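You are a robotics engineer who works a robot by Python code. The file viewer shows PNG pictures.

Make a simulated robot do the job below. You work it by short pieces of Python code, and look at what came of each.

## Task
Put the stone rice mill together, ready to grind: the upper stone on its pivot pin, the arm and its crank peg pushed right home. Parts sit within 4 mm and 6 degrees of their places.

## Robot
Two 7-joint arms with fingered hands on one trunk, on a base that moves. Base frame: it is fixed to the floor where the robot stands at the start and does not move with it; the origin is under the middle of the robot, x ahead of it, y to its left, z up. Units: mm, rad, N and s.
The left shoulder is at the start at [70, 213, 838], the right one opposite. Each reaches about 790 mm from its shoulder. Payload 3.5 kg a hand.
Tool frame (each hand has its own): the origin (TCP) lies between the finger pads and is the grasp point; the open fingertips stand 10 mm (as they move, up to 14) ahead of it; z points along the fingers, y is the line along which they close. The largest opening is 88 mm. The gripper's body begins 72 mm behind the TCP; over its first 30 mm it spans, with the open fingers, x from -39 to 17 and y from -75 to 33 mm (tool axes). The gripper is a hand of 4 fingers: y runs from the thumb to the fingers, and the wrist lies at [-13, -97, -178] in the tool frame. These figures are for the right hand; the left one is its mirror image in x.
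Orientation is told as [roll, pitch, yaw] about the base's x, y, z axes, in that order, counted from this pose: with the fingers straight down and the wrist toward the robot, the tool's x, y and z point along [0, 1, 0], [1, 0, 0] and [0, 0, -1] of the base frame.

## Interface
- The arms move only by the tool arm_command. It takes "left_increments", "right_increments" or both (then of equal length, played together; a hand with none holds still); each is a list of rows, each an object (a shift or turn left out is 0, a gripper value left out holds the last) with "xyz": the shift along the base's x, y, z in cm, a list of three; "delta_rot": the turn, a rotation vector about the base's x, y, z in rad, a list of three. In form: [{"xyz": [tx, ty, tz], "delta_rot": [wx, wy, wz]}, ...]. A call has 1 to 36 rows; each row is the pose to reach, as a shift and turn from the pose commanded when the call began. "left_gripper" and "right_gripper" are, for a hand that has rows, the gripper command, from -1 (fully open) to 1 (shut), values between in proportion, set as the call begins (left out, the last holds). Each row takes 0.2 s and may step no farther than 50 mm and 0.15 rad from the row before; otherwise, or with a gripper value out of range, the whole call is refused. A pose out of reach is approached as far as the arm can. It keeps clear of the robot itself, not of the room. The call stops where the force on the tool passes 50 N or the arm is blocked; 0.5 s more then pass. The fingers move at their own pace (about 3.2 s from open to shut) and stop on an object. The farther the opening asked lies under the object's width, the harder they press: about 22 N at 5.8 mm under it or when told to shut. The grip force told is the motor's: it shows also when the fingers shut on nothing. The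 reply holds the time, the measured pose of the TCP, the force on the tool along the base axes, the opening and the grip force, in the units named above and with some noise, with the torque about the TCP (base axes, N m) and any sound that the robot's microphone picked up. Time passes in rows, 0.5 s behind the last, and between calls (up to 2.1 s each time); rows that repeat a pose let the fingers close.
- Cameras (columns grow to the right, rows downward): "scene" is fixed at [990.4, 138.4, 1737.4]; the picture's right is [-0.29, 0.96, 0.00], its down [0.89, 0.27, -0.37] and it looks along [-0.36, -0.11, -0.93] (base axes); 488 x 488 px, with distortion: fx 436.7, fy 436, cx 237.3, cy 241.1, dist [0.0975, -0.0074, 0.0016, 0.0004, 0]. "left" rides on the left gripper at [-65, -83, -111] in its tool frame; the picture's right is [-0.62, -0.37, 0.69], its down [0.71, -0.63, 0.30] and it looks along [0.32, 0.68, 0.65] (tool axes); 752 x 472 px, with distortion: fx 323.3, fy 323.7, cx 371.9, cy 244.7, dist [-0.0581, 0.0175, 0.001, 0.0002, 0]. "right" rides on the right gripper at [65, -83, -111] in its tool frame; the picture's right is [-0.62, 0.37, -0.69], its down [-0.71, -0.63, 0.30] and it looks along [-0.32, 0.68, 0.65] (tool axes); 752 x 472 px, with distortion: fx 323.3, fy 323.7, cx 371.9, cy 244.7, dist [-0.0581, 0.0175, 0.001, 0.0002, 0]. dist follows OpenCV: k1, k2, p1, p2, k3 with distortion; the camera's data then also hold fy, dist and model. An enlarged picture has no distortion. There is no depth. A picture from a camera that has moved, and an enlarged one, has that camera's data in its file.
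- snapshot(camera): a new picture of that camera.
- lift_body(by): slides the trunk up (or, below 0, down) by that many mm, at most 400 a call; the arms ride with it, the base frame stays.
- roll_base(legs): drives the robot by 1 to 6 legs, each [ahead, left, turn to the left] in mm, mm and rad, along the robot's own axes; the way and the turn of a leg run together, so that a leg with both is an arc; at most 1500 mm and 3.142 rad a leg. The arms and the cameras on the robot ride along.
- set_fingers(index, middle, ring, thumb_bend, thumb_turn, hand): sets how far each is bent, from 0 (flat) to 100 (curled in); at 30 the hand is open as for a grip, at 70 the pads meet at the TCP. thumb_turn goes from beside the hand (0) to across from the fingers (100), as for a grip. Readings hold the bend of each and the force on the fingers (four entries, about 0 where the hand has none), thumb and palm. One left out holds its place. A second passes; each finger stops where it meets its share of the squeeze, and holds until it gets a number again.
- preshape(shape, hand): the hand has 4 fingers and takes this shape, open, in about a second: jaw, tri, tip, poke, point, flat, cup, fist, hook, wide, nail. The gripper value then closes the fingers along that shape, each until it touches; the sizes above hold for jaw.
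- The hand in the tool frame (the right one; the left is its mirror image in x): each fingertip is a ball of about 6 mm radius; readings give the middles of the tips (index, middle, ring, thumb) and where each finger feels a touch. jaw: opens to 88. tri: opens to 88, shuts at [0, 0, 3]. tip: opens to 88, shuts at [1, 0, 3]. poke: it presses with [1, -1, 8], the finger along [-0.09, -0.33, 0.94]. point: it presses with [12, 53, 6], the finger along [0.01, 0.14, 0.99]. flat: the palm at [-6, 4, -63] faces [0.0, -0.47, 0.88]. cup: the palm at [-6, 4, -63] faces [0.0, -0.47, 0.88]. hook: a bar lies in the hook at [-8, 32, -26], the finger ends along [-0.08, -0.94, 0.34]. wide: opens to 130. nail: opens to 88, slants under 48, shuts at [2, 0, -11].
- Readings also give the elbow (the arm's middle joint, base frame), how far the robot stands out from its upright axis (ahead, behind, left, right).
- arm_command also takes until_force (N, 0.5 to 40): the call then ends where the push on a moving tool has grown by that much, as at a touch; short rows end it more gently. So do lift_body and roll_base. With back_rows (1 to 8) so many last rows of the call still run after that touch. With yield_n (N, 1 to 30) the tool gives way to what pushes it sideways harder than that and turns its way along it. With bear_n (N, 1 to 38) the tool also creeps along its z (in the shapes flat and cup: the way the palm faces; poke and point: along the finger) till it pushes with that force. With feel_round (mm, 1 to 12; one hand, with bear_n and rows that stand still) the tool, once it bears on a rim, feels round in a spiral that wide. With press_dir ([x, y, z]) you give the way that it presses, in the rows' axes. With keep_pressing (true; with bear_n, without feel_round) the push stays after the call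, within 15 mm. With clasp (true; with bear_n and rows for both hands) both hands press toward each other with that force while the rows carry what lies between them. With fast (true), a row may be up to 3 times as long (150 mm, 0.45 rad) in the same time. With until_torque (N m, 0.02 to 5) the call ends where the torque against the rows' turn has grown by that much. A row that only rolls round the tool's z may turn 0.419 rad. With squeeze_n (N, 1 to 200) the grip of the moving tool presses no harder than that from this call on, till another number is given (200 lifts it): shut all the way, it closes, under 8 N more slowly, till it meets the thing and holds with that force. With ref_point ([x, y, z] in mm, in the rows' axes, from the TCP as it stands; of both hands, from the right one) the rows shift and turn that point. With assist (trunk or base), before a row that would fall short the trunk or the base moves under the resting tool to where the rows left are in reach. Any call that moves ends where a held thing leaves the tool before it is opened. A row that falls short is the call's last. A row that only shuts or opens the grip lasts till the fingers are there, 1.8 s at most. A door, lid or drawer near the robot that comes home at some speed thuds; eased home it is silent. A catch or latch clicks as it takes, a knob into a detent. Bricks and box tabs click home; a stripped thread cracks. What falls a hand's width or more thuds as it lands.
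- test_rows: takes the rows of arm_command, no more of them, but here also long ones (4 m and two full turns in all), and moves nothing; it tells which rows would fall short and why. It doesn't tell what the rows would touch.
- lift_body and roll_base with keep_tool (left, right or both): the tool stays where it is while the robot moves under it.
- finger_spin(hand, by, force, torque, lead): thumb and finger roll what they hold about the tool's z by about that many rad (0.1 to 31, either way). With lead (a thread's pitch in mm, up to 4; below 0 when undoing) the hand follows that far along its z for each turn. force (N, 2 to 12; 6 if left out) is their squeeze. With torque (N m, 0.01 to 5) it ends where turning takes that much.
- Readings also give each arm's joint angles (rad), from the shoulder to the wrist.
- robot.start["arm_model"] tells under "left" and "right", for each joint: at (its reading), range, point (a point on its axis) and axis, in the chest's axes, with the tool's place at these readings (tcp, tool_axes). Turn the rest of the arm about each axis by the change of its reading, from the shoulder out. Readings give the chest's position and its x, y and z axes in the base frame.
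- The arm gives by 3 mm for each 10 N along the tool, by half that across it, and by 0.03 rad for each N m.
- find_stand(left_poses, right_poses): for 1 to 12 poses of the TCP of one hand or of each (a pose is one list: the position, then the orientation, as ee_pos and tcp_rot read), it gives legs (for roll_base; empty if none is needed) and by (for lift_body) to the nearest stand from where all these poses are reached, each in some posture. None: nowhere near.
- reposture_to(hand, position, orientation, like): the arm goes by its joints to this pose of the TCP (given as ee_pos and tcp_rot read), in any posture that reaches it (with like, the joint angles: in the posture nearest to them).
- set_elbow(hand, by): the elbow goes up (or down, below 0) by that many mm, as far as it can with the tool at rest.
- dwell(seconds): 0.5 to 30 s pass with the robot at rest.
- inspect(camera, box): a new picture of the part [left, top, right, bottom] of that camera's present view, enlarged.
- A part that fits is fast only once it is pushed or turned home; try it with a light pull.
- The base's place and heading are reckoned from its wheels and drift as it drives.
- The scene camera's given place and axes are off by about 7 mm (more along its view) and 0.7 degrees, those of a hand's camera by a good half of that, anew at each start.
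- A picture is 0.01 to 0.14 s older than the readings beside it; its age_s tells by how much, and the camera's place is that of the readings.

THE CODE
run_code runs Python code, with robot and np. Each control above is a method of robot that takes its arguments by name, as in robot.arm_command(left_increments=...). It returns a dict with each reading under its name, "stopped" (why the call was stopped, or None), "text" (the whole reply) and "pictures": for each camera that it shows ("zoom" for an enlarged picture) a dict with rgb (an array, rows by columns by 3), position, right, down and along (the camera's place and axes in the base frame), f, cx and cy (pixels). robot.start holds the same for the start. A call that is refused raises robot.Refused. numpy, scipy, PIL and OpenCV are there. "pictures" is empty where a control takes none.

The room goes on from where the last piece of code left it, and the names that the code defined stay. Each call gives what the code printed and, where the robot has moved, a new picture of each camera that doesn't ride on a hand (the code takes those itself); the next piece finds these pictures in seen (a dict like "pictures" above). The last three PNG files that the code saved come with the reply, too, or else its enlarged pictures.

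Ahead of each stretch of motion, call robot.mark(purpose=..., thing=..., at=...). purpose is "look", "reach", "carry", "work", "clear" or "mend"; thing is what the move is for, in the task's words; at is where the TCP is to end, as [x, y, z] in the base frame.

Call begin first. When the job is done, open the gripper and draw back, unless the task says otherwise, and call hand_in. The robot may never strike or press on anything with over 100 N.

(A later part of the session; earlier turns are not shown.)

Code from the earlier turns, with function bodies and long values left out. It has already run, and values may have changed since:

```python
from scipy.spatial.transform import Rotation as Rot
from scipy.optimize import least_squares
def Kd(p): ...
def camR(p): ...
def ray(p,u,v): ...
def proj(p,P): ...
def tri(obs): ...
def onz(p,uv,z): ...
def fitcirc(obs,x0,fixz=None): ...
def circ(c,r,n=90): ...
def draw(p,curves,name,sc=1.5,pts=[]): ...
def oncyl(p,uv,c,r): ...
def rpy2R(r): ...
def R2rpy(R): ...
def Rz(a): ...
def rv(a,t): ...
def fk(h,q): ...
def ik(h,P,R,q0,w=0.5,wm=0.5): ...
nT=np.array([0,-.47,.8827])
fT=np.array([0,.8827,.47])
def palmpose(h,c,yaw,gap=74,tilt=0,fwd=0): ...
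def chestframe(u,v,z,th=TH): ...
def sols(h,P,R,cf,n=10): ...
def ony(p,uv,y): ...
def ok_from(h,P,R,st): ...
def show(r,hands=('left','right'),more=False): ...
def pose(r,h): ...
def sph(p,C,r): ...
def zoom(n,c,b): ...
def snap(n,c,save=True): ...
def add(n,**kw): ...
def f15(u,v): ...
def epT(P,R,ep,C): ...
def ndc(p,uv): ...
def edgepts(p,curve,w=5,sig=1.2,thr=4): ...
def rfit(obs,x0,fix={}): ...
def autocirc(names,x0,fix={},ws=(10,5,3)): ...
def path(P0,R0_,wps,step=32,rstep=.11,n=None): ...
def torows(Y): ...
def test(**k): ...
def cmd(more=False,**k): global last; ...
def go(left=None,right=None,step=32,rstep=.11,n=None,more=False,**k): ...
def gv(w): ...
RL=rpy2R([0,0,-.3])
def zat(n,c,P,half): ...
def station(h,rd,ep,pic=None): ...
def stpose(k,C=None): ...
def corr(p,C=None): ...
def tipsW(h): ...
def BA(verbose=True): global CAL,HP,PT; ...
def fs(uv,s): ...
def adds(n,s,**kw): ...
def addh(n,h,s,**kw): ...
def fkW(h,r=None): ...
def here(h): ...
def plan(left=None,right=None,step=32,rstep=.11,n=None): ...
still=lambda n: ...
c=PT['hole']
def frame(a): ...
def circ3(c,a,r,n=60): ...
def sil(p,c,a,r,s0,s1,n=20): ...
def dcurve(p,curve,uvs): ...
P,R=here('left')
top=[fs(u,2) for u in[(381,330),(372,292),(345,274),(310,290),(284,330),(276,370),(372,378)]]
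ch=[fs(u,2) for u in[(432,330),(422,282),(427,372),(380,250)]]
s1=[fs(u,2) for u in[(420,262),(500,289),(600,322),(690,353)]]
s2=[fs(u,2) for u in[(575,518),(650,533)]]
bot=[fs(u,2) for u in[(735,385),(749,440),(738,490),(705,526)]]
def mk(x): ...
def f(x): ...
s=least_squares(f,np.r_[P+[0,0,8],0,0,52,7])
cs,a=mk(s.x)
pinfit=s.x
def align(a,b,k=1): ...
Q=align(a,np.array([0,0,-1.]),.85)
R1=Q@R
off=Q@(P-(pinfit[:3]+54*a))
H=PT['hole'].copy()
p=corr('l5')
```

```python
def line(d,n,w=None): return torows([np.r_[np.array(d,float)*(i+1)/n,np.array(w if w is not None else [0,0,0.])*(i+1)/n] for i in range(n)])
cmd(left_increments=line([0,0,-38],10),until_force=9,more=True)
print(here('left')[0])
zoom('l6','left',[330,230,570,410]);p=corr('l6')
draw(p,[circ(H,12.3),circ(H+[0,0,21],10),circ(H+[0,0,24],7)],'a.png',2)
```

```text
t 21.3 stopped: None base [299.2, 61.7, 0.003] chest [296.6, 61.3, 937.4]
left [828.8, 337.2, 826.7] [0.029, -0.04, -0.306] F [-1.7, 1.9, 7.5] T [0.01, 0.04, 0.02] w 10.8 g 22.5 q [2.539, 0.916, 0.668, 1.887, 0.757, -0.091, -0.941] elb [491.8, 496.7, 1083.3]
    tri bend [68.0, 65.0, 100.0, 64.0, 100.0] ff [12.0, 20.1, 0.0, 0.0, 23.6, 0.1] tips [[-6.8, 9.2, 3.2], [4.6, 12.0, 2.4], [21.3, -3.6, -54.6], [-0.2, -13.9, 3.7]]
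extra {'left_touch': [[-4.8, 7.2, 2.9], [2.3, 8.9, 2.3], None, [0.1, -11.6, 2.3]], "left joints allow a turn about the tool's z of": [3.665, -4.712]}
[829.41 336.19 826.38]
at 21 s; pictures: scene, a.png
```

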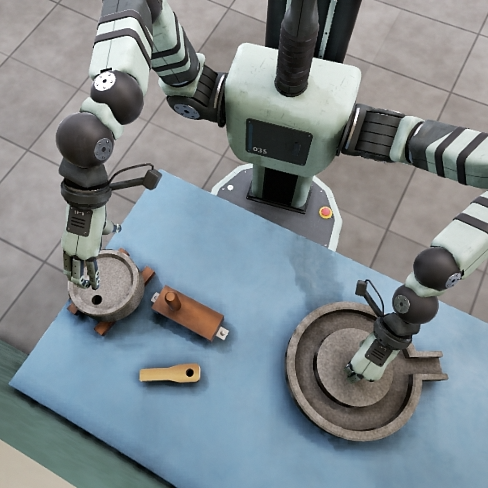

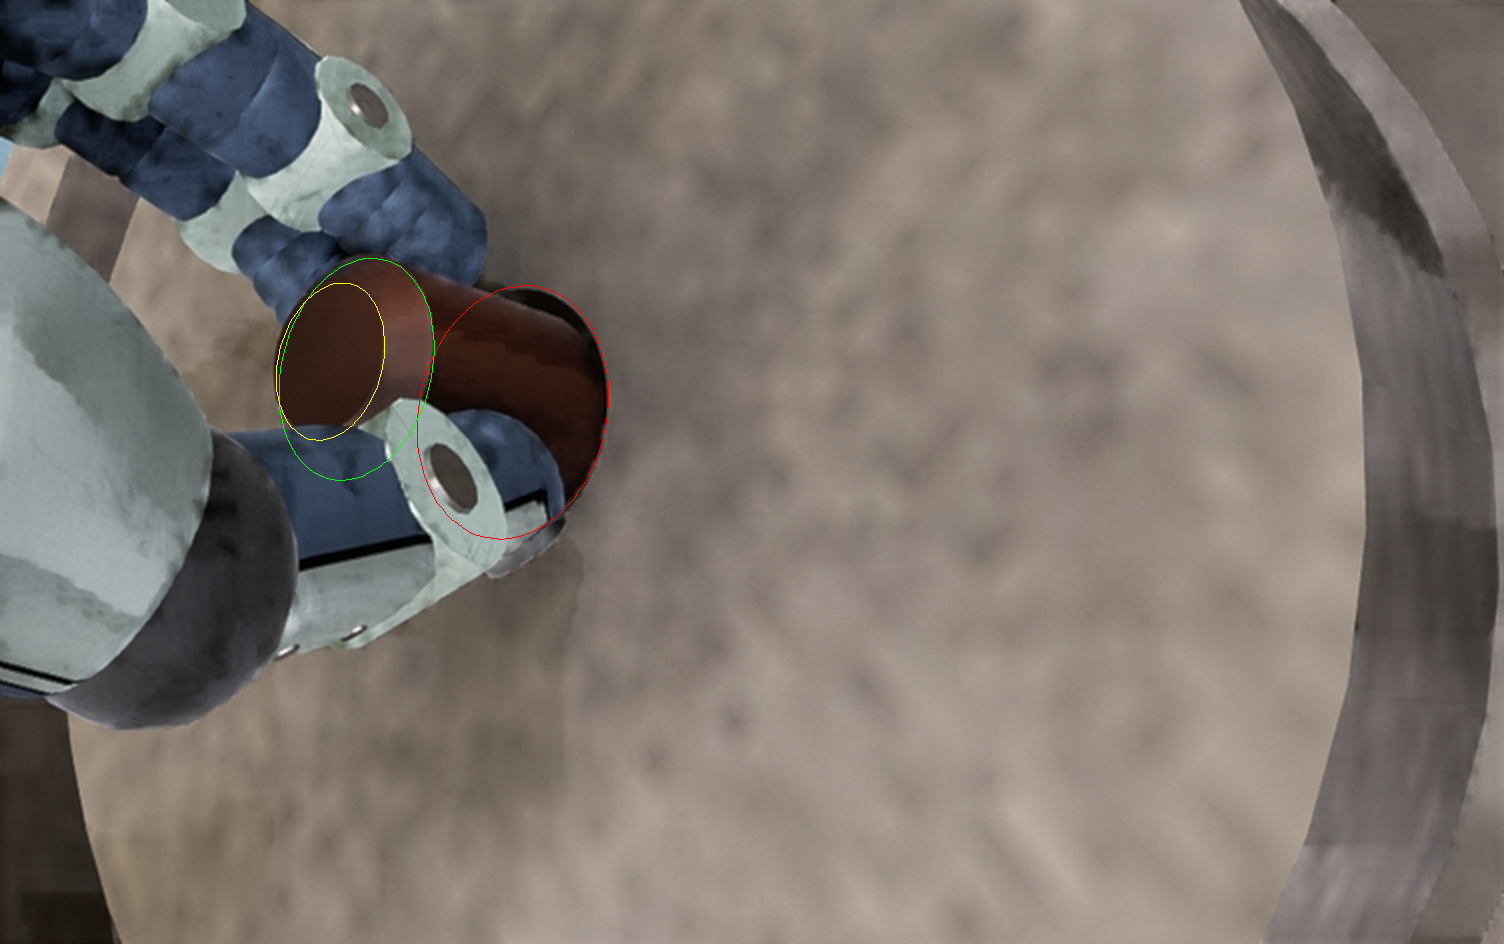

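```python
zoom('l6w','left',[380,130,700,472])
x=autocirc(['r_stone','r1_stone','left2','r_sock'],[814,-212,825,75],ws=(12,6,3));print(x)
c=x[0][:3]
cs=[circ(c,x[0][3]),circ(c+[0,0,4],71),circ(c+[0,0,4],64),circ([c[0],c[1],758],75)]
draw(corr('r_stone'),cs,'a.png',1.5);draw(corr('stone'),cs,'b.png',2);draw(corr('left2'),cs,'c.png',2)
```

```text
(array([ 814.48, -212.27,  822.45,   74.81]), np.float64(0.14), 286)
at 21 s; pictures: a.png, b.png, c.png
```

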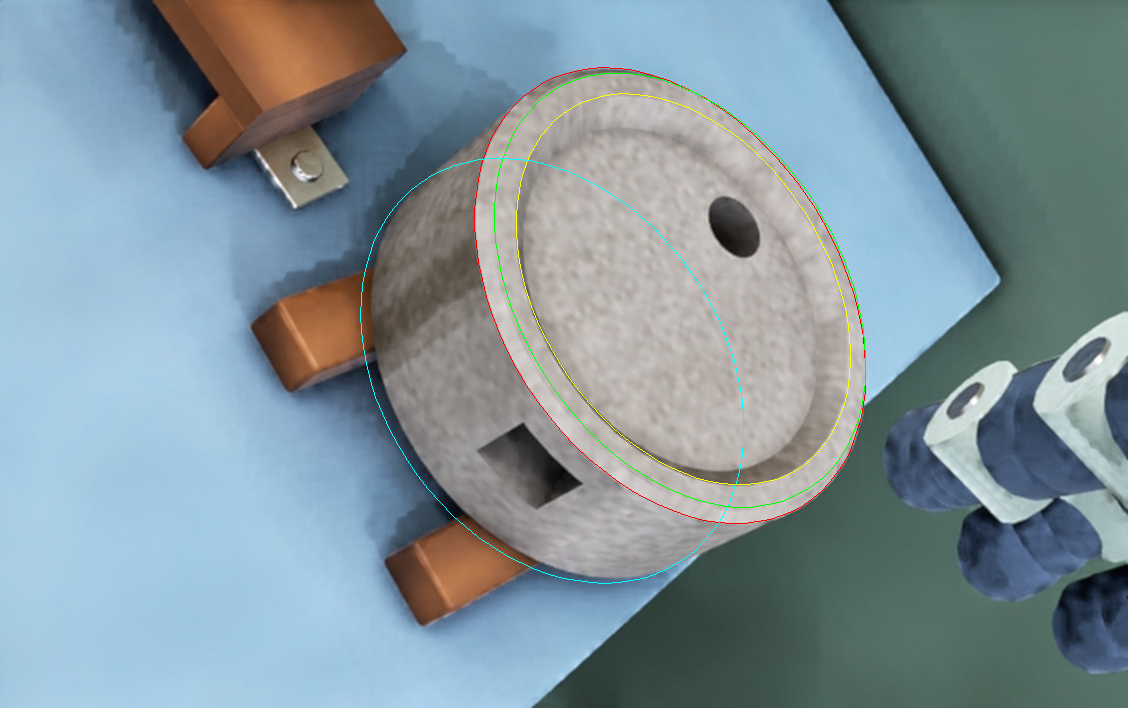

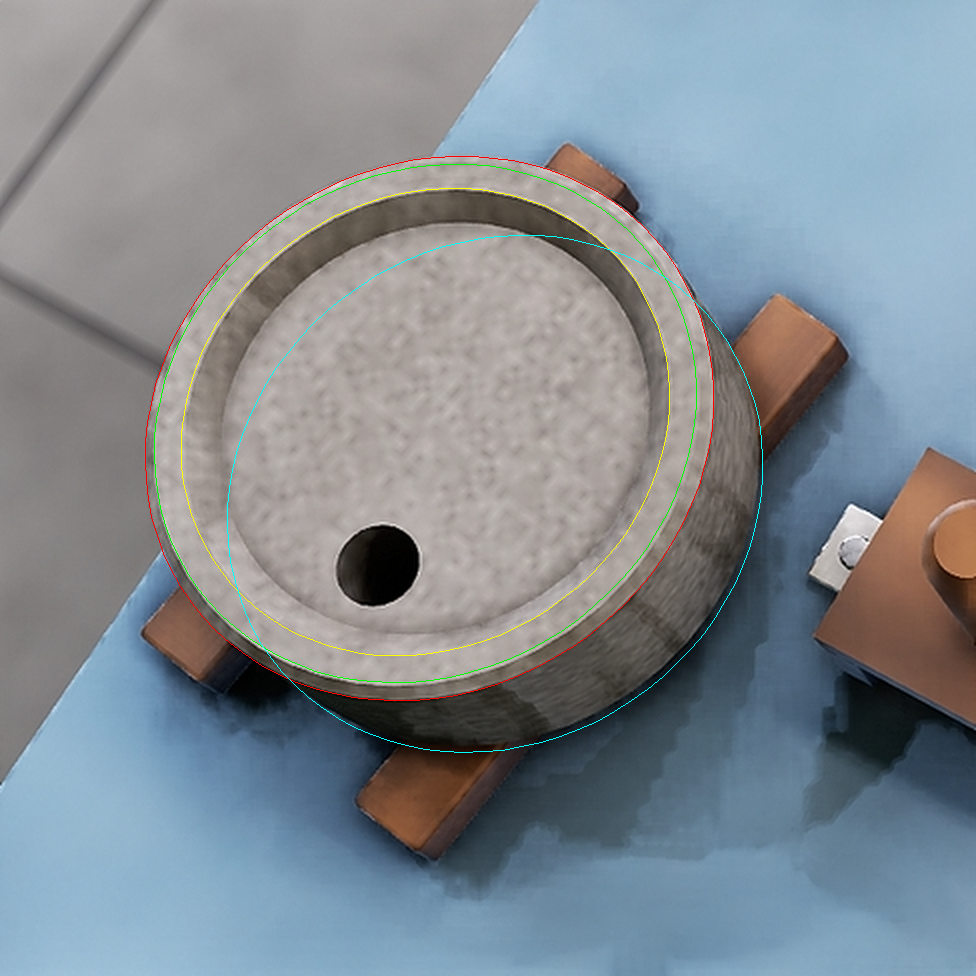

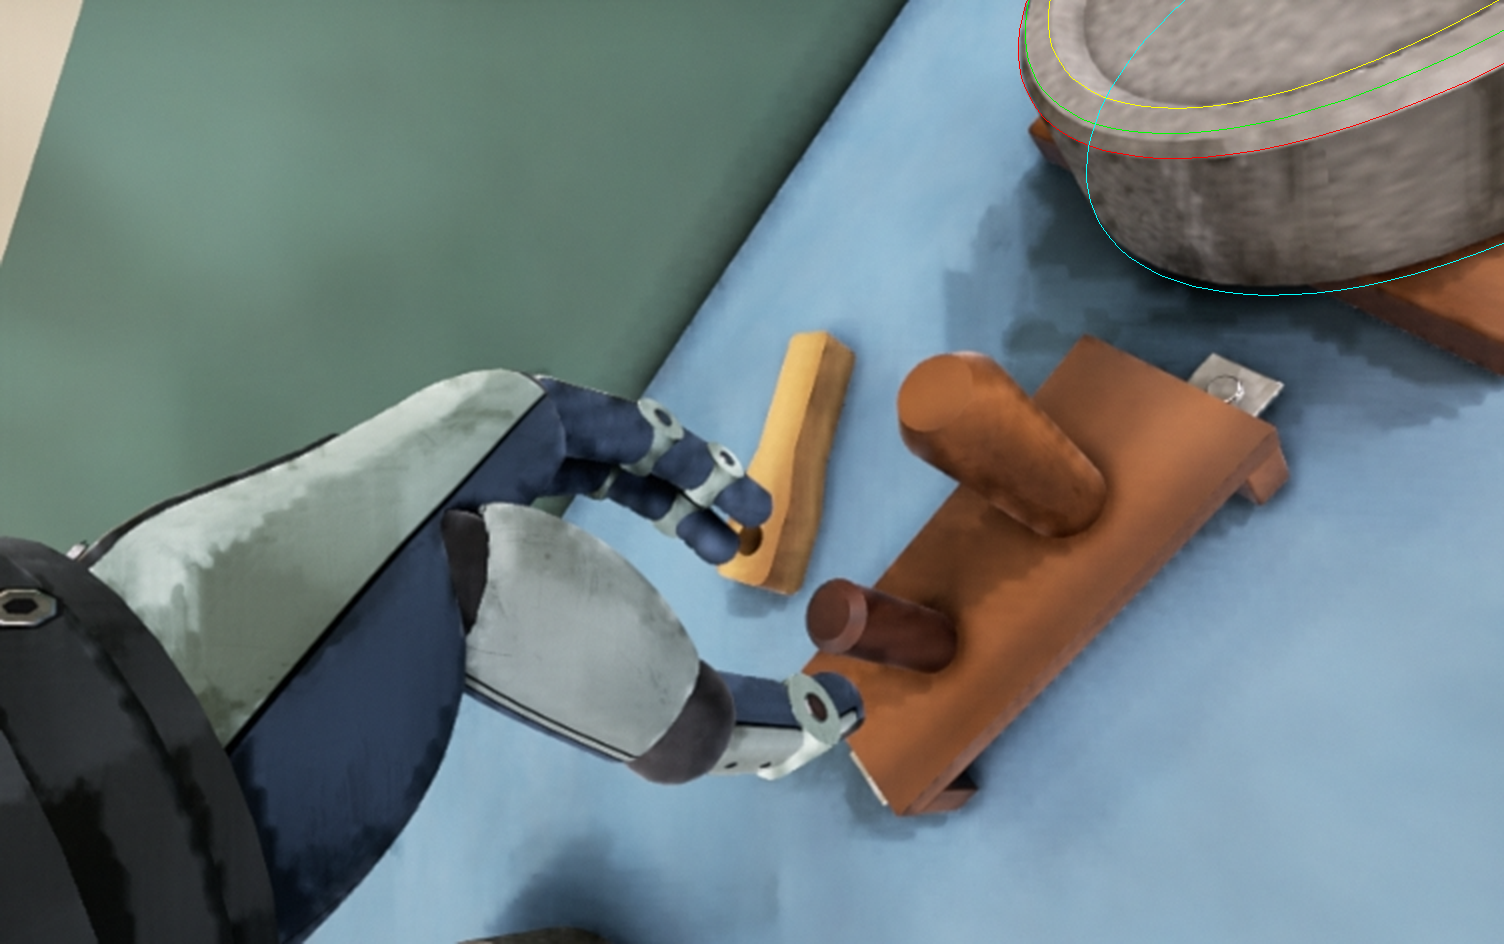

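```python
SC=np.array([814.5,-212.3,0]);TILT=.26;YP=-.2
for uv in [(319,211),(371,179),(440,248),(386,277),(215,155),(260,245),(330,310),(400,345)]:
    X=oncyl(corr('r_sock'),uv,SC,75);print(X,np.degrees(np.arctan2(X[1]-SC[1],X[0]-SC[0])))
print('basin',autocirc(['l1_tips','base','l6w','l4w'],[828.3,337.6,800,119],ws=(8,4,3)))
def pp(h,c,z,yaw,gap=75): return palmpose(h,[c[0],c[1],z],yaw,gap,TILT)
def longrows(h,wps):
    P,R=here(h);return torows([np.r_[np.array(p)-P,Rot.from_matrix(r@R.T).as_rotvec()] for p,r in wps])
PL,RLn=here('left');PR,RRn=here('right')
def mid(a,b,t): return (a[0]*(1-t)+b[0]*t,Rot.from_rotvec(t*Rot.from_matrix(b[1]@a[1].T).as_rotvec()).as_matrix()@a[1])
for YP,YE in [(-.2,-.2),(-.2,0),(-.3,.1)]:
    W={}
    for h in('left','right'):
        a0=(PL+[0,0,70],RLn) if h=='left' else (PR,RRn)
        a1=pp(h,SC,935,YP,90)
        W[h]=[a0,mid(a0,a1,.5),a1,pp(h,SC,817,YP,86),pp(h,SC,817,YP,66),pp(h,SC,940,YP,66),pp(h,(SC+H)/2-[40,0,0],940,(YP+YE)/2,66),pp(h,H,910,YE,66),pp(h,H,865,YE,66),pp(h,H,865,YE,95)]
    t=robot.test_rows(left_increments=longrows('left',W['left']),right_increments=longrows('right',W['right']));print(YP,YE,t['text'])
```

```text
[ 740.2  -202.05  788.17] 172.14539307130846
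[ 740.21 -201.97  812.31] 172.0829328484574
[ 740.83 -226.38  812.59] -169.17562491157761
[ 740.82 -226.32  788.33] -169.22229558171222
[ 748.44 -176.8   761.77] 151.74600498306822
[ 740.26 -201.63  759.35] 171.8243703353352
[ 740.96 -227.04  760.25] -168.66949378649178
[ 748.59 -248.09  761.3 ] -151.50117305423024
basin (array([828.33, 337.63, 798.23, 117.57]), np.float64(0.18), 279)
-0.2 -0.2 right hand would fall short: row 8 (row 8: the arm would meet the robot's body; short by 58.0 mm and 0.0 rad; another posture of the arm reaches the last pose; with assist the robot looks for a place from which the rows are in reach)
left fingertips at the last pose, as now bent (base frame): [[872.0, 369.0, 865.0], [872.0, 372.0, 854.0], [838.0, 422.0, 848.0], [849.0, 363.0, 864.0]]
right fingertips at the last pose, as now bent (base frame): [[887.0, 264.0, 858.0], [885.0, 265.0, 844.0], [880.0, 263.0, 831.0], [812.0, 326.0, 876.0]]
-0.2 0 every row is in reach
left fingertips at the last pose, as now bent (base frame): [[865.0, 377.0, 865.0], [865.0, 380.0, 854.0], [821.0, 423.0, 848.0], [844.0, 367.0, 864.0]]
right fingertips at the last pose, as now bent (base frame): [[900.0, 277.0, 858.0], [898.0, 277.0, 844.0], [893.0, 275.0, 831.0], [814.0, 323.0, 876.0]]
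-0.3 0.1 every row is in reach
left fingertips at the last pose, as now bent (base frame): [[861.0, 381.0, 865.0], [860.0, 383.0, 854.0], [812.0, 422.0, 848.0], [841.0, 368.0, 864.0]]
right fingertips at the last pose, as now bent (base frame): [[906.0, 284.0, 858.0], [903.0, 285.0, 844.0], [899.0, 282.0, 831.0], [815.0, 321.0, 876.0]]
at 21 s; pictures: scene
```

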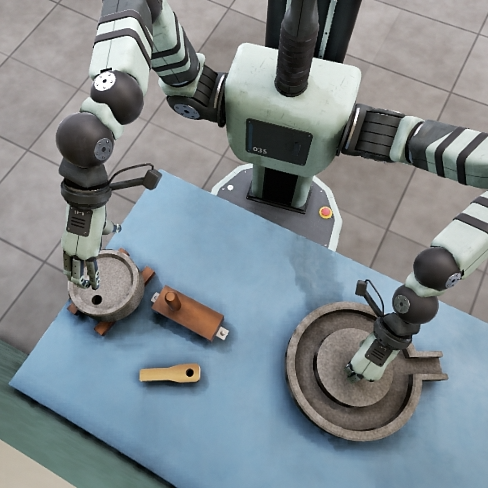

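```python
YP=-.2
robot.mark(purpose='clear',thing='pivot pin',at=[828,335,875])
cmd(left_increments=torows([[0,0,z,0,0,0] for z in (1.5,3,3,8,20,35,48)]),left_gripper=-1)
aL=pp('left',SC,935,YP,90);aR=pp('right',SC,935,YP,90)
robot.mark(purpose='reach',thing='upper stone',at=pp('left',SC,817,YP)[0].round().tolist())
l0=here('left');r0=here('right')
m1=mid(l0,aL,.3);m1[0][2]=925;m1[0][0]-=10
kw=plan(left=[m1,aL],right=[mid(r0,aR,.5),aR],step=30,rstep=.1)
Y=[(np.array(a['xyz'])*10+l0[0],np.array(b['xyz'])*10+r0[0]) for a,b in zip(kw['left_increments'],kw['right_increments'])]
print(np.array(Y).reshape(-1,6)[::2].round())
t=robot.test_rows(**kw);print(t['text'])
```

```text
t 23.1 stopped: None base [299.2, 61.6, 0.003] chest [298.0, 61.8, 936.1]
left [827.8, 336.0, 871.0] [0.027, -0.035, -0.306] F [0.3, -0.8, 0.2] T [0.0, -0.02, 0.0] w 79.8 g 0.1 q [2.627, 0.878, 0.689, 1.834, 0.824, -0.204, -0.93] elb [486.6, 490.0, 1102.0]
extra {"left joints allow a turn about the tool's z of": [3.84, -2.269]}
[[ 828.  331.  873.  822. -131. 1066.]
 [ 826.  287.  894.  823. -142. 1053.]
 [ 824.  230.  916.  824. -156. 1038.]
 [ 824.  171.  925.  826. -169. 1023.]
 [ 825.  110.  928.  827. -183. 1008.]
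 [ 827.   50.  931.  829. -197.  993.]
 [ 830.  -11.  932.  830. -210.  978.]
 [ 835.  -71.  933.  831. -224.  963.]
 [ 841. -132.  934.  833. -237.  948.]
 [ 846. -180.  934.  834. -248.  936.]]
every row is in reach
left fingertips at the last pose, as now bent (base frame): [[896.0, -173.0, 931.0], [893.0, -173.0, 916.0], [824.0, -141.0, 922.0], [802.0, -201.0, 946.0]]
right fingertips at the last pose, as now bent (base frame): [[873.0, -281.0, 928.0], [871.0, -280.0, 914.0], [866.0, -282.0, 901.0], [798.0, -219.0, 946.0]]
at 23 s; pictures: scene
```

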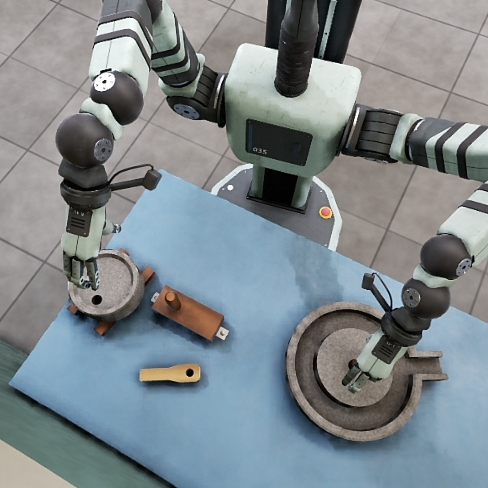

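```python
zoom('l7','left',[330,230,570,410]);p=corr('l7')
draw(p,[circ(H,12.3),circ(H+[0,0,21],10),circ(H+[0,0,24],7)],'a.png',1)
last=robot.preshape(shape='flat',hand='left');last=robot.preshape(shape='flat',hand='right')
go(left=[m1,aL],right=[mid(r0,aR,.5),aR],step=30,rstep=.1,more=True)
snap('left8','left');snap('right8','right');
```

```text
t 30.2 stopped: None base [299.2, 61.6, 0.003] chest [296.7, 59.9, 935.6]
left [847.8, -185.4, 935.4] [-1.438, 0.223, 0.303] F [0.1, 1.4, 0.2] T [0.02, -0.01, -0.01] w 0.1 g 0.1 q [2.012, -0.072, 1.306, 1.504, 0.496, 0.637, 0.944] elb [629.8, 223.0, 1052.7]
    flat bend [0.0, 0.0, 0.0, 71.0, 0.0] ff [0.0, 0.0, 0.1, 0.0, 0.0, 0.0] tips [[-10.1, 80.3, -20.1], [9.7, 89.3, -16.3], [26.8, 82.1, -19.8], [-33.3, 47.8, -40.7]]
right [835.8, -252.6, 936.8] [1.445, 0.227, -0.706] F [0.9, 0.6, -0.7] T [0.02, -0.05, 0.0] w 0.1 g 0.1 q [2.566, 1.609, 0.833, 2.129, 0.504, 0.241, 0.278] elb [386.1, -446.5, 930.3]
    flat bend [1.0, 0.0, 0.0, 32.0, 0.0] ff [0.0, 0.0, 0.0, 0.0, 0.1, 0.1] tips [[8.7, 78.5, -17.2], [-9.1, 88.9, -15.7], [-28.0, 82.0, -19.9], [34.4, 48.3, -39.7]]
extra {"left joints allow a turn about the tool's z of": [0.698, -1.571], "right joints allow a turn about the tool's z of": [3.491, -2.618]}
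at 30 s; pictures: scene, a.png, left8.png, right8.png
```

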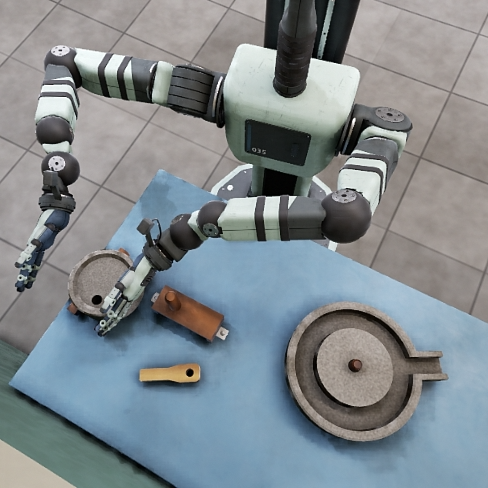

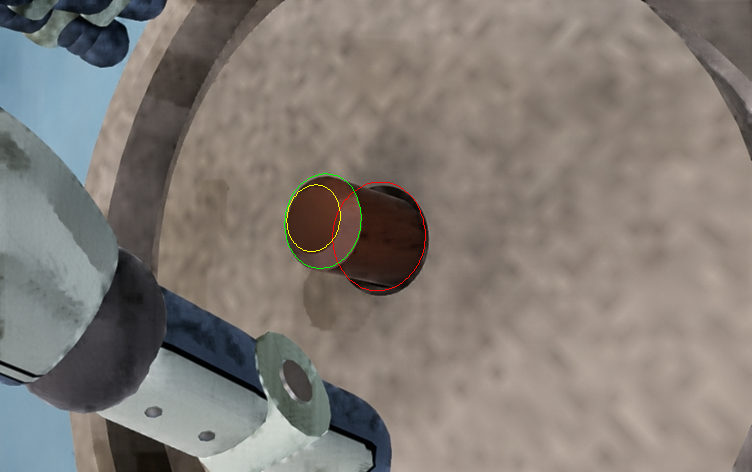

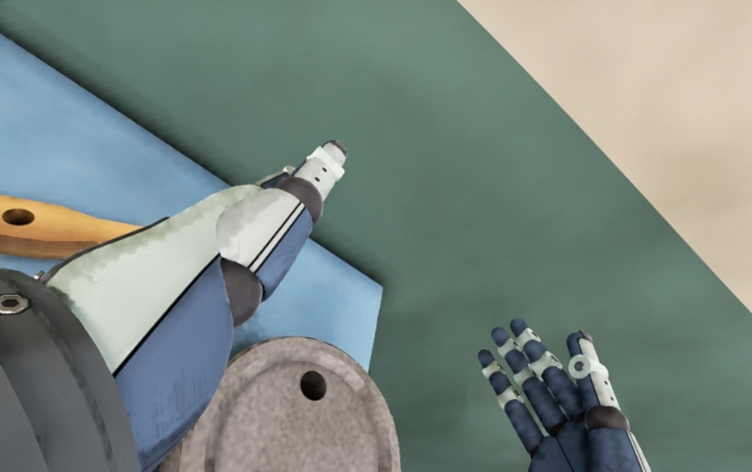

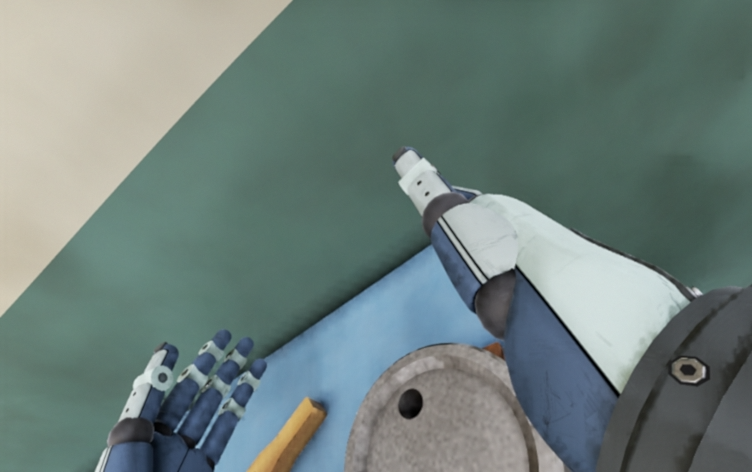

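```python
zoom('l8','left',[150,300,420,472]);zoom('r8','right',[310,300,580,472])
for n in('l8','r8'): print(n,autocirc([n],[814.5,-212.3,822.5,75],{3:75,2:822.5}))
zoom('s8','scene',[0,170,200,370]);p=corr('s8')
def palmW(h):
    P,R=here(h);s=1 if h=='right' else -1;c=P+R@[-6*s,4,-63];return c,R@fT,R@nT,R[:,0]*s
cs=[]
for h in('left','right'):
    c,f,n,u=palmW(h);print(h,c,n);cs.append(np.array([c+f*a+u*b for a,b in[(-60,-33),(20,-33),(20,23),(-60,23),(-60,-33)]]))
draw(p,cs,'a.png',2,pts=[palmW('left')[0],palmW('right')[0]])
zoom('l8h','left',[430,310,690,472]);draw(corr('l8h'),cs[1:]+[sph(corr('l8h'),t,6) for t in tipsW('right')],'b.png',1.5,pts=[palmW('right')[0]])
draw(corr('l8'),[circ([814.5,-212.3,822.5],75)],'c.png',1)
```

```text
l8 (array([ 813.7 , -212.58,  822.5 ,   75.  ]), np.float64(0.17), 58)
r8 (array([ 814.29, -212.64,  822.5 ,   75.  ]), np.float64(0.09), 53)
left [ 833.   -124.22  936.91] [-0.2  -0.98 -0.01]
right [ 797.13 -303.63  937.98] [ 0.2   0.98 -0.  ]
at 30 s; pictures: a.png, b.png, c.png
```

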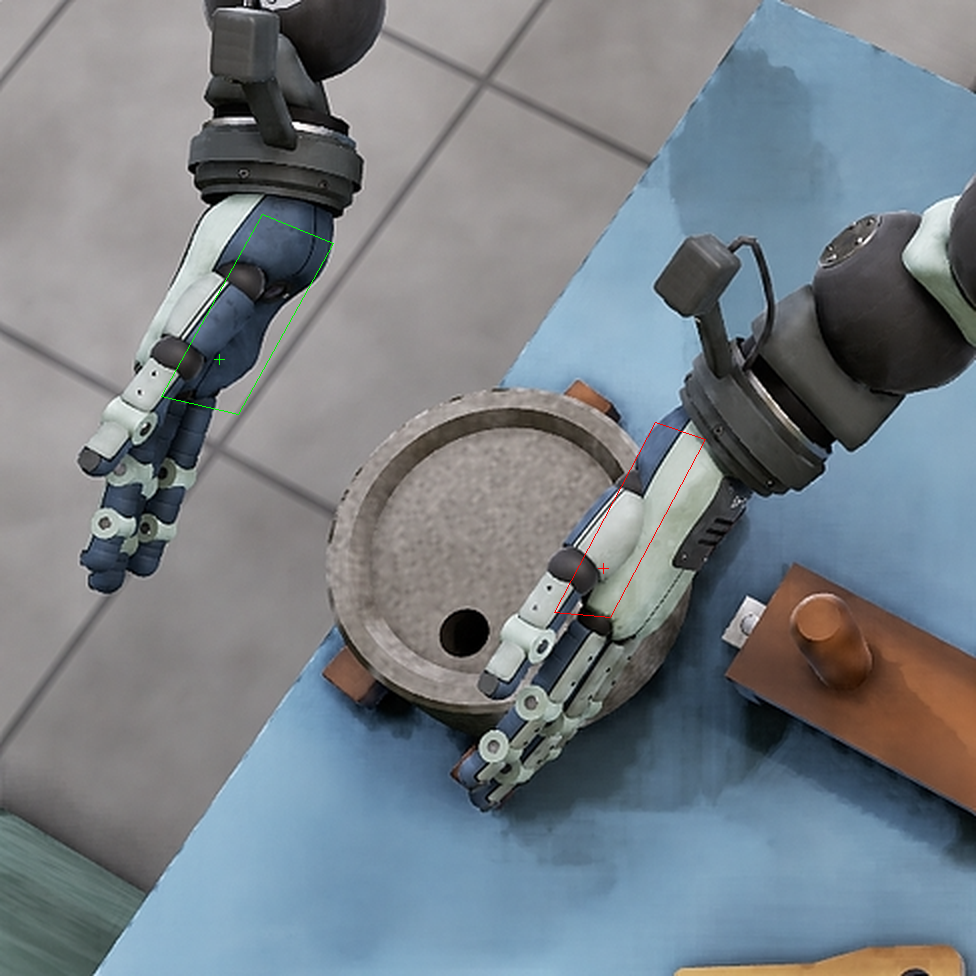

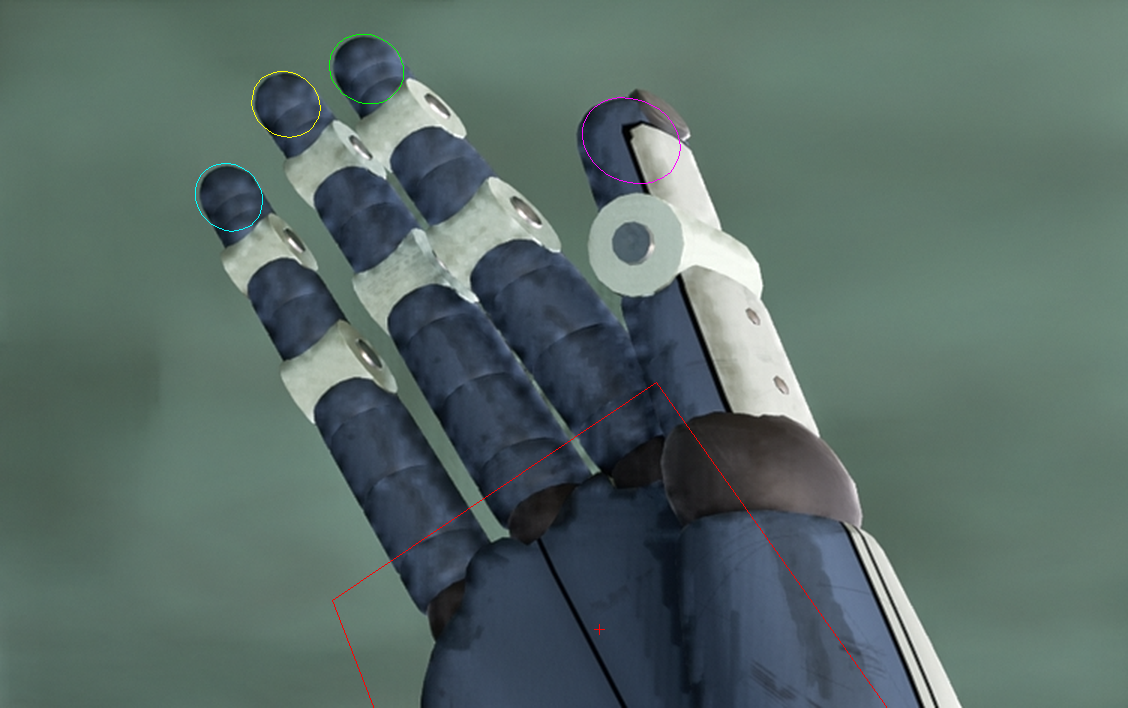

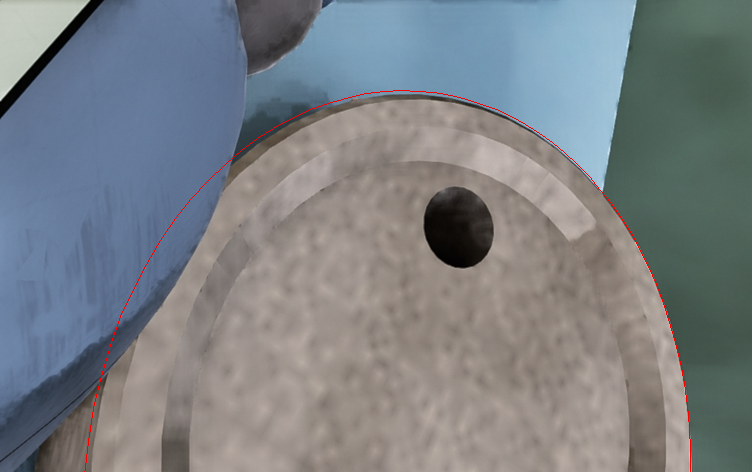

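```python
SC=np.array([814.2,-212.5,0])
def pp(h,c,z,yaw,gap=75): return palmpose(h,[c[0],c[1],z],yaw,gap,TILT,5)
go(left=[pp('left',SC,875,YP,87),pp('left',SC,815.5,YP,82)],right=[pp('right',SC,875,YP,87),pp('right',SC,815.5,YP,82)],step=22)
for h in('left','right'): print(h,*palmW(h)[:3])
snap('left9','left');snap('right9','right')
zoom('s9','scene',[35,205,195,365]);draw(corr('s9'),[circ([*SC[:2],822.5],75)],'a.png',2)
```

```text
t 32.2 stopped: None base [299.2, 61.6, 0.003] chest [296.9, 59.7, 935.6]
left [850.0, -195.3, 813.1] [-1.45, 0.234, 0.3] F [-0.6, 0.0, 0.2] T [0.0, -0.02, -0.01] w 0.1 g 0.0 q [1.812, -0.173, 1.047, 1.44, 0.169, 0.778, 0.846] elb [647.0, 198.3, 991.6]
right [840.5, -241.2, 810.8] [1.449, 0.232, -0.704] F [0.0, -0.7, 0.1] T [0.0, 0.0, -0.01] w 0.1 g 0.0 q [2.274, 1.524, 0.506, 2.1, -0.133, 0.311, 0.024] elb [404.8, -445.4, 935.7]
extra {"left joints allow a turn about the tool's z of": [0.524, -2.443], "right joints allow a turn about the tool's z of": [3.84, -2.269]}
left [ 835.79 -133.83  814.64] [ 0.95 -0.2  -0.26] [-0.2  -0.98  0.01]
right [ 802.36 -292.09  811.89] [ 0.95 -0.19 -0.26] [0.2  0.98 0.  ]
at 32 s; pictures: scene, left9.png, right9.png, a.png
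```

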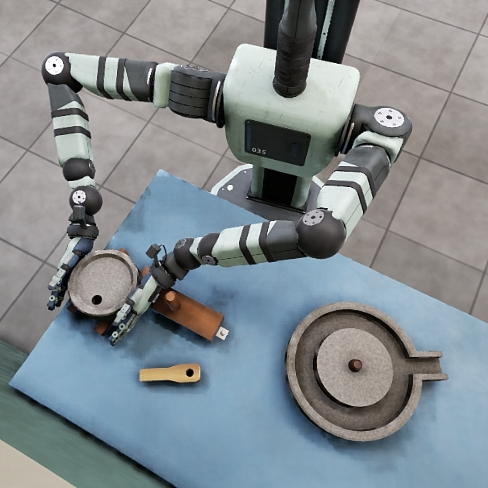

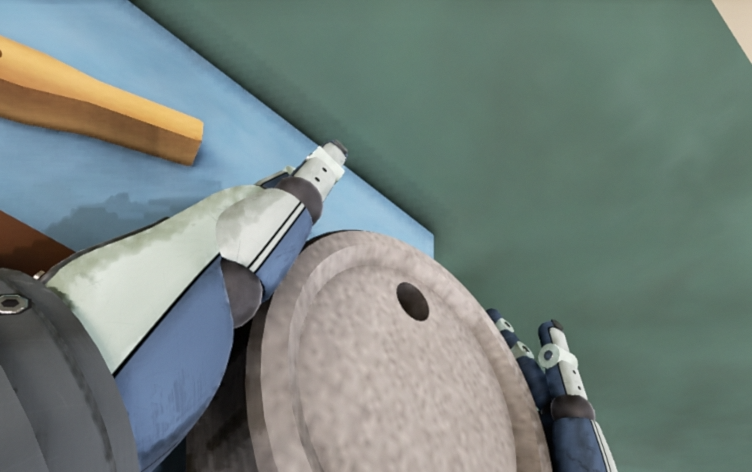

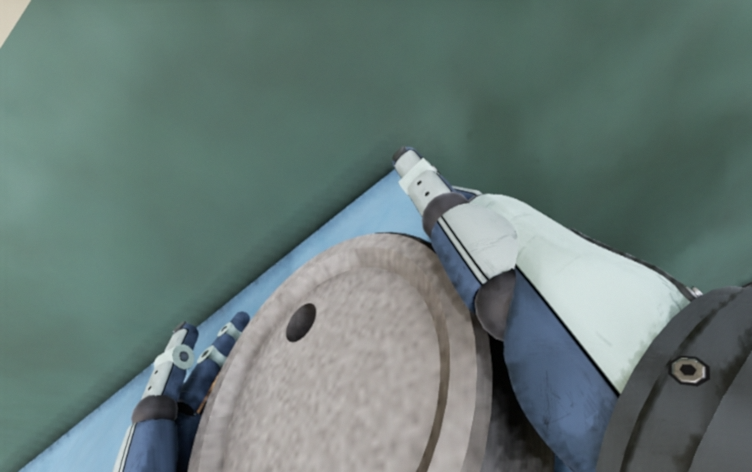

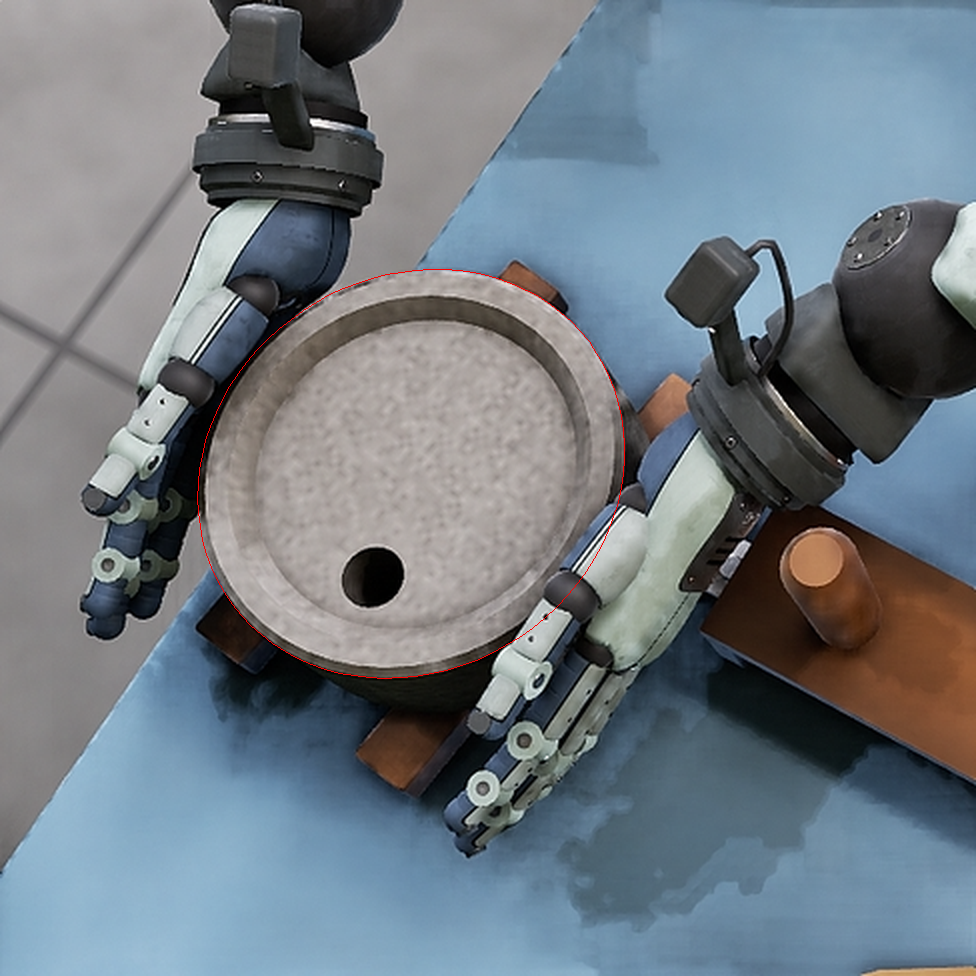

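```python
def refp(): return ((here('left')[0]-here('right')[0])/2).tolist()
cmd(left_increments=still(8),right_increments=torows([[0,0,min(2.,i+1.),0,0,0] for i in range(8)]),clasp=True,bear_n=14,ref_point=refp(),more=True)
for h in('left','right'): print(h,*palmW(h)[:3],np.linalg.norm((palmW(h)[0]-SC)[:2]))
snap('left10','left');snap('right10','right');
```

```text
t 34.3 stopped: None base [299.2, 61.6, 0.003] chest [296.2, 59.5, 935.6]
left [848.3, -206.6, 814.0] [-1.447, 0.229, 0.304] F [1.4, 12.2, -0.2] T [0.13, 0.01, -0.25] w 0.1 g 0.2 q [1.798, -0.208, 1.063, 1.396, 0.195, 0.77, 0.846] elb [643.7, 192.3, 986.7]
    flat bend [0.0, 0.0, 0.0, 32.0, 0.0] ff [0.1, 0.1, 0.1, 0.0, 2.0, 12.8] tips [[-10.1, 80.3, -20.1], [9.7, 89.3, -16.3], [26.8, 82.1, -19.8], [-36.6, 46.4, -40.3]]
right [843.2, -230.3, 813.3] [1.445, 0.234, -0.707] F [-3.6, -13.6, 1.2] T [-0.13, 0.03, 0.26] w 0.1 g 0.0 q [2.262, 1.475, 0.499, 2.112, -0.159, 0.354, 0.047] elb [414.4, -443.0, 943.1]
    flat bend [1.0, 0.0, 0.0, 70.0, 0.0] ff [0.0, 0.0, 0.0, 0.0, 0.7, 14.2] tips [[9.1, 78.8, -17.9], [-9.1, 88.9, -15.7], [-28.0, 82.0, -19.9], [32.0, 48.1, -40.6]]
extra {'left_mean force': [1.4, 12.12, -0.51], 'left_touch': [None, None, None, [0.9, -9.6, -74.3]], 'right_mean force': [-4.09, -13.94, 1.34], 'right_touch': [None, None, None, [0.0, -10.6, -73.5]], "left joints allow a turn about the tool's z of": [0.349, -2.269], "right joints allow a turn about the tool's z of": [3.84, -2.443]}
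left [ 833.64 -145.48  814.97] [ 0.95 -0.19 -0.26] [-0.2  -0.98  0.  ] 69.78490580003677
right [ 804.83 -281.71  814.53] [ 0.95 -0.19 -0.26] [0.2  0.98 0.  ] 69.8402064642256
at 34 s; pictures: scene, left10.png, right10.png
```

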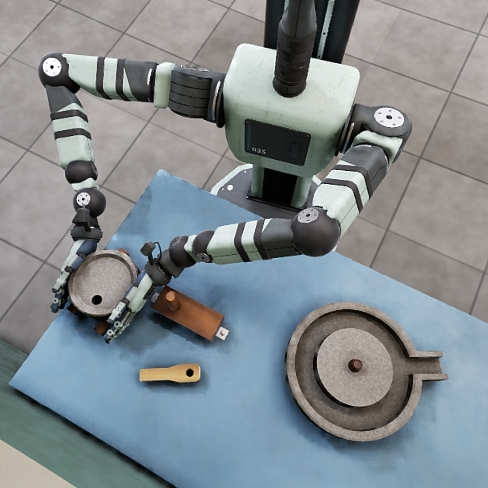

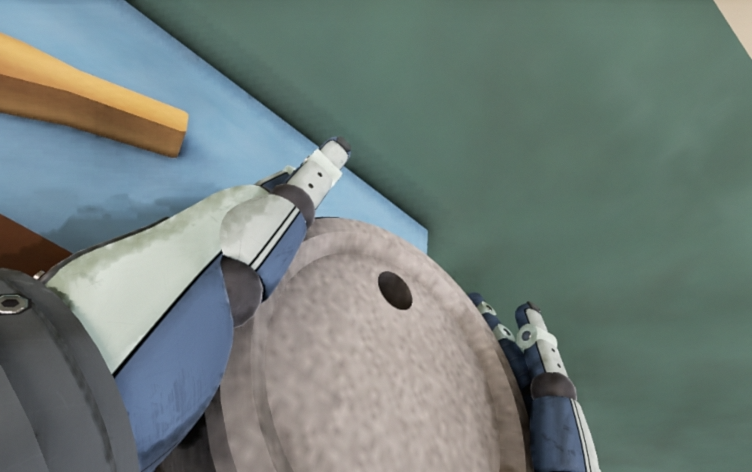

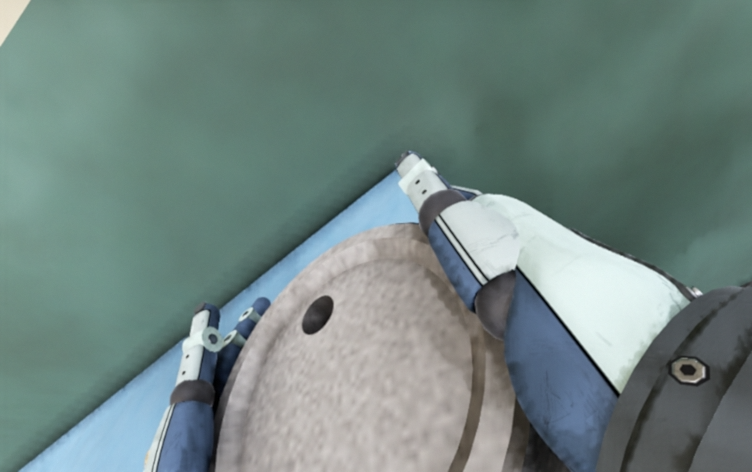

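```python
cmd(left_increments=still(5),right_increments=still(5),clasp=True,bear_n=32,squeeze_n=8,ref_point=refp(),more=True)
for h in('left','right'):
    last=robot.set_fingers(index=42,middle=42,ring=42,hand=h)
show(last,more=True)
for h in('left','right'): print(h,*palmW(h)[:3],np.linalg.norm((palmW(h)[0]-SC)[:2]),np.linalg.norm((tipsW(h)-SC)[:,:2],axis=1),tipsW(h)[:,2])
snap('left11','left');snap('right11','right')
zoom('s11','scene',[35,205,195,365]);draw(corr('s11'),[circ([*SC[:2],822.5],75)],'a.png',2)
```

```text
t 35.8 stopped: None base [299.3, 61.6, 0.001] chest [297.6, 61.9, 935.3]
left [849.7, -214.4, 813.3] [-1.441, 0.222, 0.301] F [6.6, 26.6, -0.8] T [0.22, 0.01, -0.75] w 0.1 g 0.2 q [1.791, -0.236, 1.068, 1.353, 0.206, 0.754, 0.841] elb [641.5, 180.5, 982.5]
    flat bend [0.0, 0.0, 0.0, 70.0, 0.0] ff [0.0, 0.0, 0.0, 0.0, 0.7, 26.9] tips [[-10.1, 80.3, -20.1], [9.7, 89.3, -16.3], [26.8, 82.1, -19.8], [-34.8, 46.8, -40.0]]
right [841.7, -236.6, 812.8] [1.442, 0.233, -0.708] F [-6.2, -20.0, 2.4] T [-0.26, 0.17, 0.45] w 0.1 g 0.0 q [2.278, 1.504, 0.501, 2.101, -0.131, 0.33, 0.038] elb [407.2, -447.5, 936.9]
    flat bend [1.0, 0.0, 0.0, 33.0, 1.0] ff [0.1, 0.0, 0.0, 0.0, 2.2, 21.3] tips [[10.0, 79.3, -17.8], [-9.1, 88.9, -15.7], [-28.0, 82.0, -19.9], [33.6, 48.3, -39.0]]
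extra {'left_mean force': [4.04, 24.98, 0.22], 'left_touch': [None, None, None, [0.7, -10.5, -75.7]], 'right_mean force': [-5.73, -20.26, 1.55], 'right_touch': [None, None, None, [0.1, -8.5, -73.0]], "left joints allow a turn about the tool's z of": [0.349, -2.094], "right joints allow a turn about the tool's z of": [3.84, -2.443]}
t 38.4 stopped: None base [299.2, 61.6, 0.003] chest [297.7, 61.6, 935.3]
left [850.5, -215.0, 812.9] [-1.438, 0.219, 0.306] F [7.7, 26.1, -0.8] T [0.23, -0.05, -0.6] w 33.8 g 13.8 q [1.789, -0.237, 1.068, 1.353, 0.209, 0.759, 0.841] elb [641.5, 180.5, 982.5]
    fingers bend [34.0, 29.0, 30.0, 35.0, 20.0] ff [0.1, 0.0, 3.2, 0.0, 0.6, 24.5] tips [[-6.0, 48.2, 1.3], [8.7, 50.7, 6.0], [23.9, 49.8, -0.5], [-34.0, 47.1, -39.3]]
right [841.7, -236.6, 812.6] [1.44, 0.23, -0.712] F [-5.4, -21.5, 1.5] T [-0.29, 0.08, 0.39] w 33.2 g 12.2 q [2.278, 1.504, 0.501, 2.103, -0.134, 0.332, 0.035] elb [407.2, -447.5, 936.9]
    fingers bend [18.0, 14.0, 17.0, 73.0, 6.0] ff [0.0, 0.0, 1.5, 0.0, 0.7, 20.5] tips [[6.9, 64.0, -6.1], [-9.8, 72.8, -3.5], [-24.6, 65.6, -3.0], [35.3, 47.3, -39.8]]
extra {'left_mean force': [6.36, 26.16, -0.02], 'left_touch': [None, None, [23.6, 45.9, -0.7], [0.5, -8.9, -74.9]], 'right_mean force': [-6.15, -21.5, 1.75], 'right_touch': [None, None, [-26.1, 34.1, -44.3], [0.2, -10.5, -73.8]]}
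left [ 836.34 -153.41  814.45] [ 0.95 -0.19 -0.25] [-0.2  -0.98 -0.01] 63.09593917757519 [84.31 84.01 78.63 91.38] [808.19 792.81 779.14 840.73]
right [ 803.44 -288.03  814.36] [ 0.94 -0.2  -0.26] [ 0.2   0.98 -0.  ] 76.29639765503863 [101.   105.68  95.42  98.71] [805.91 787.45 774.74 841.41]
at 38 s; pictures: scene, left11.png, right11.png, a.png
```

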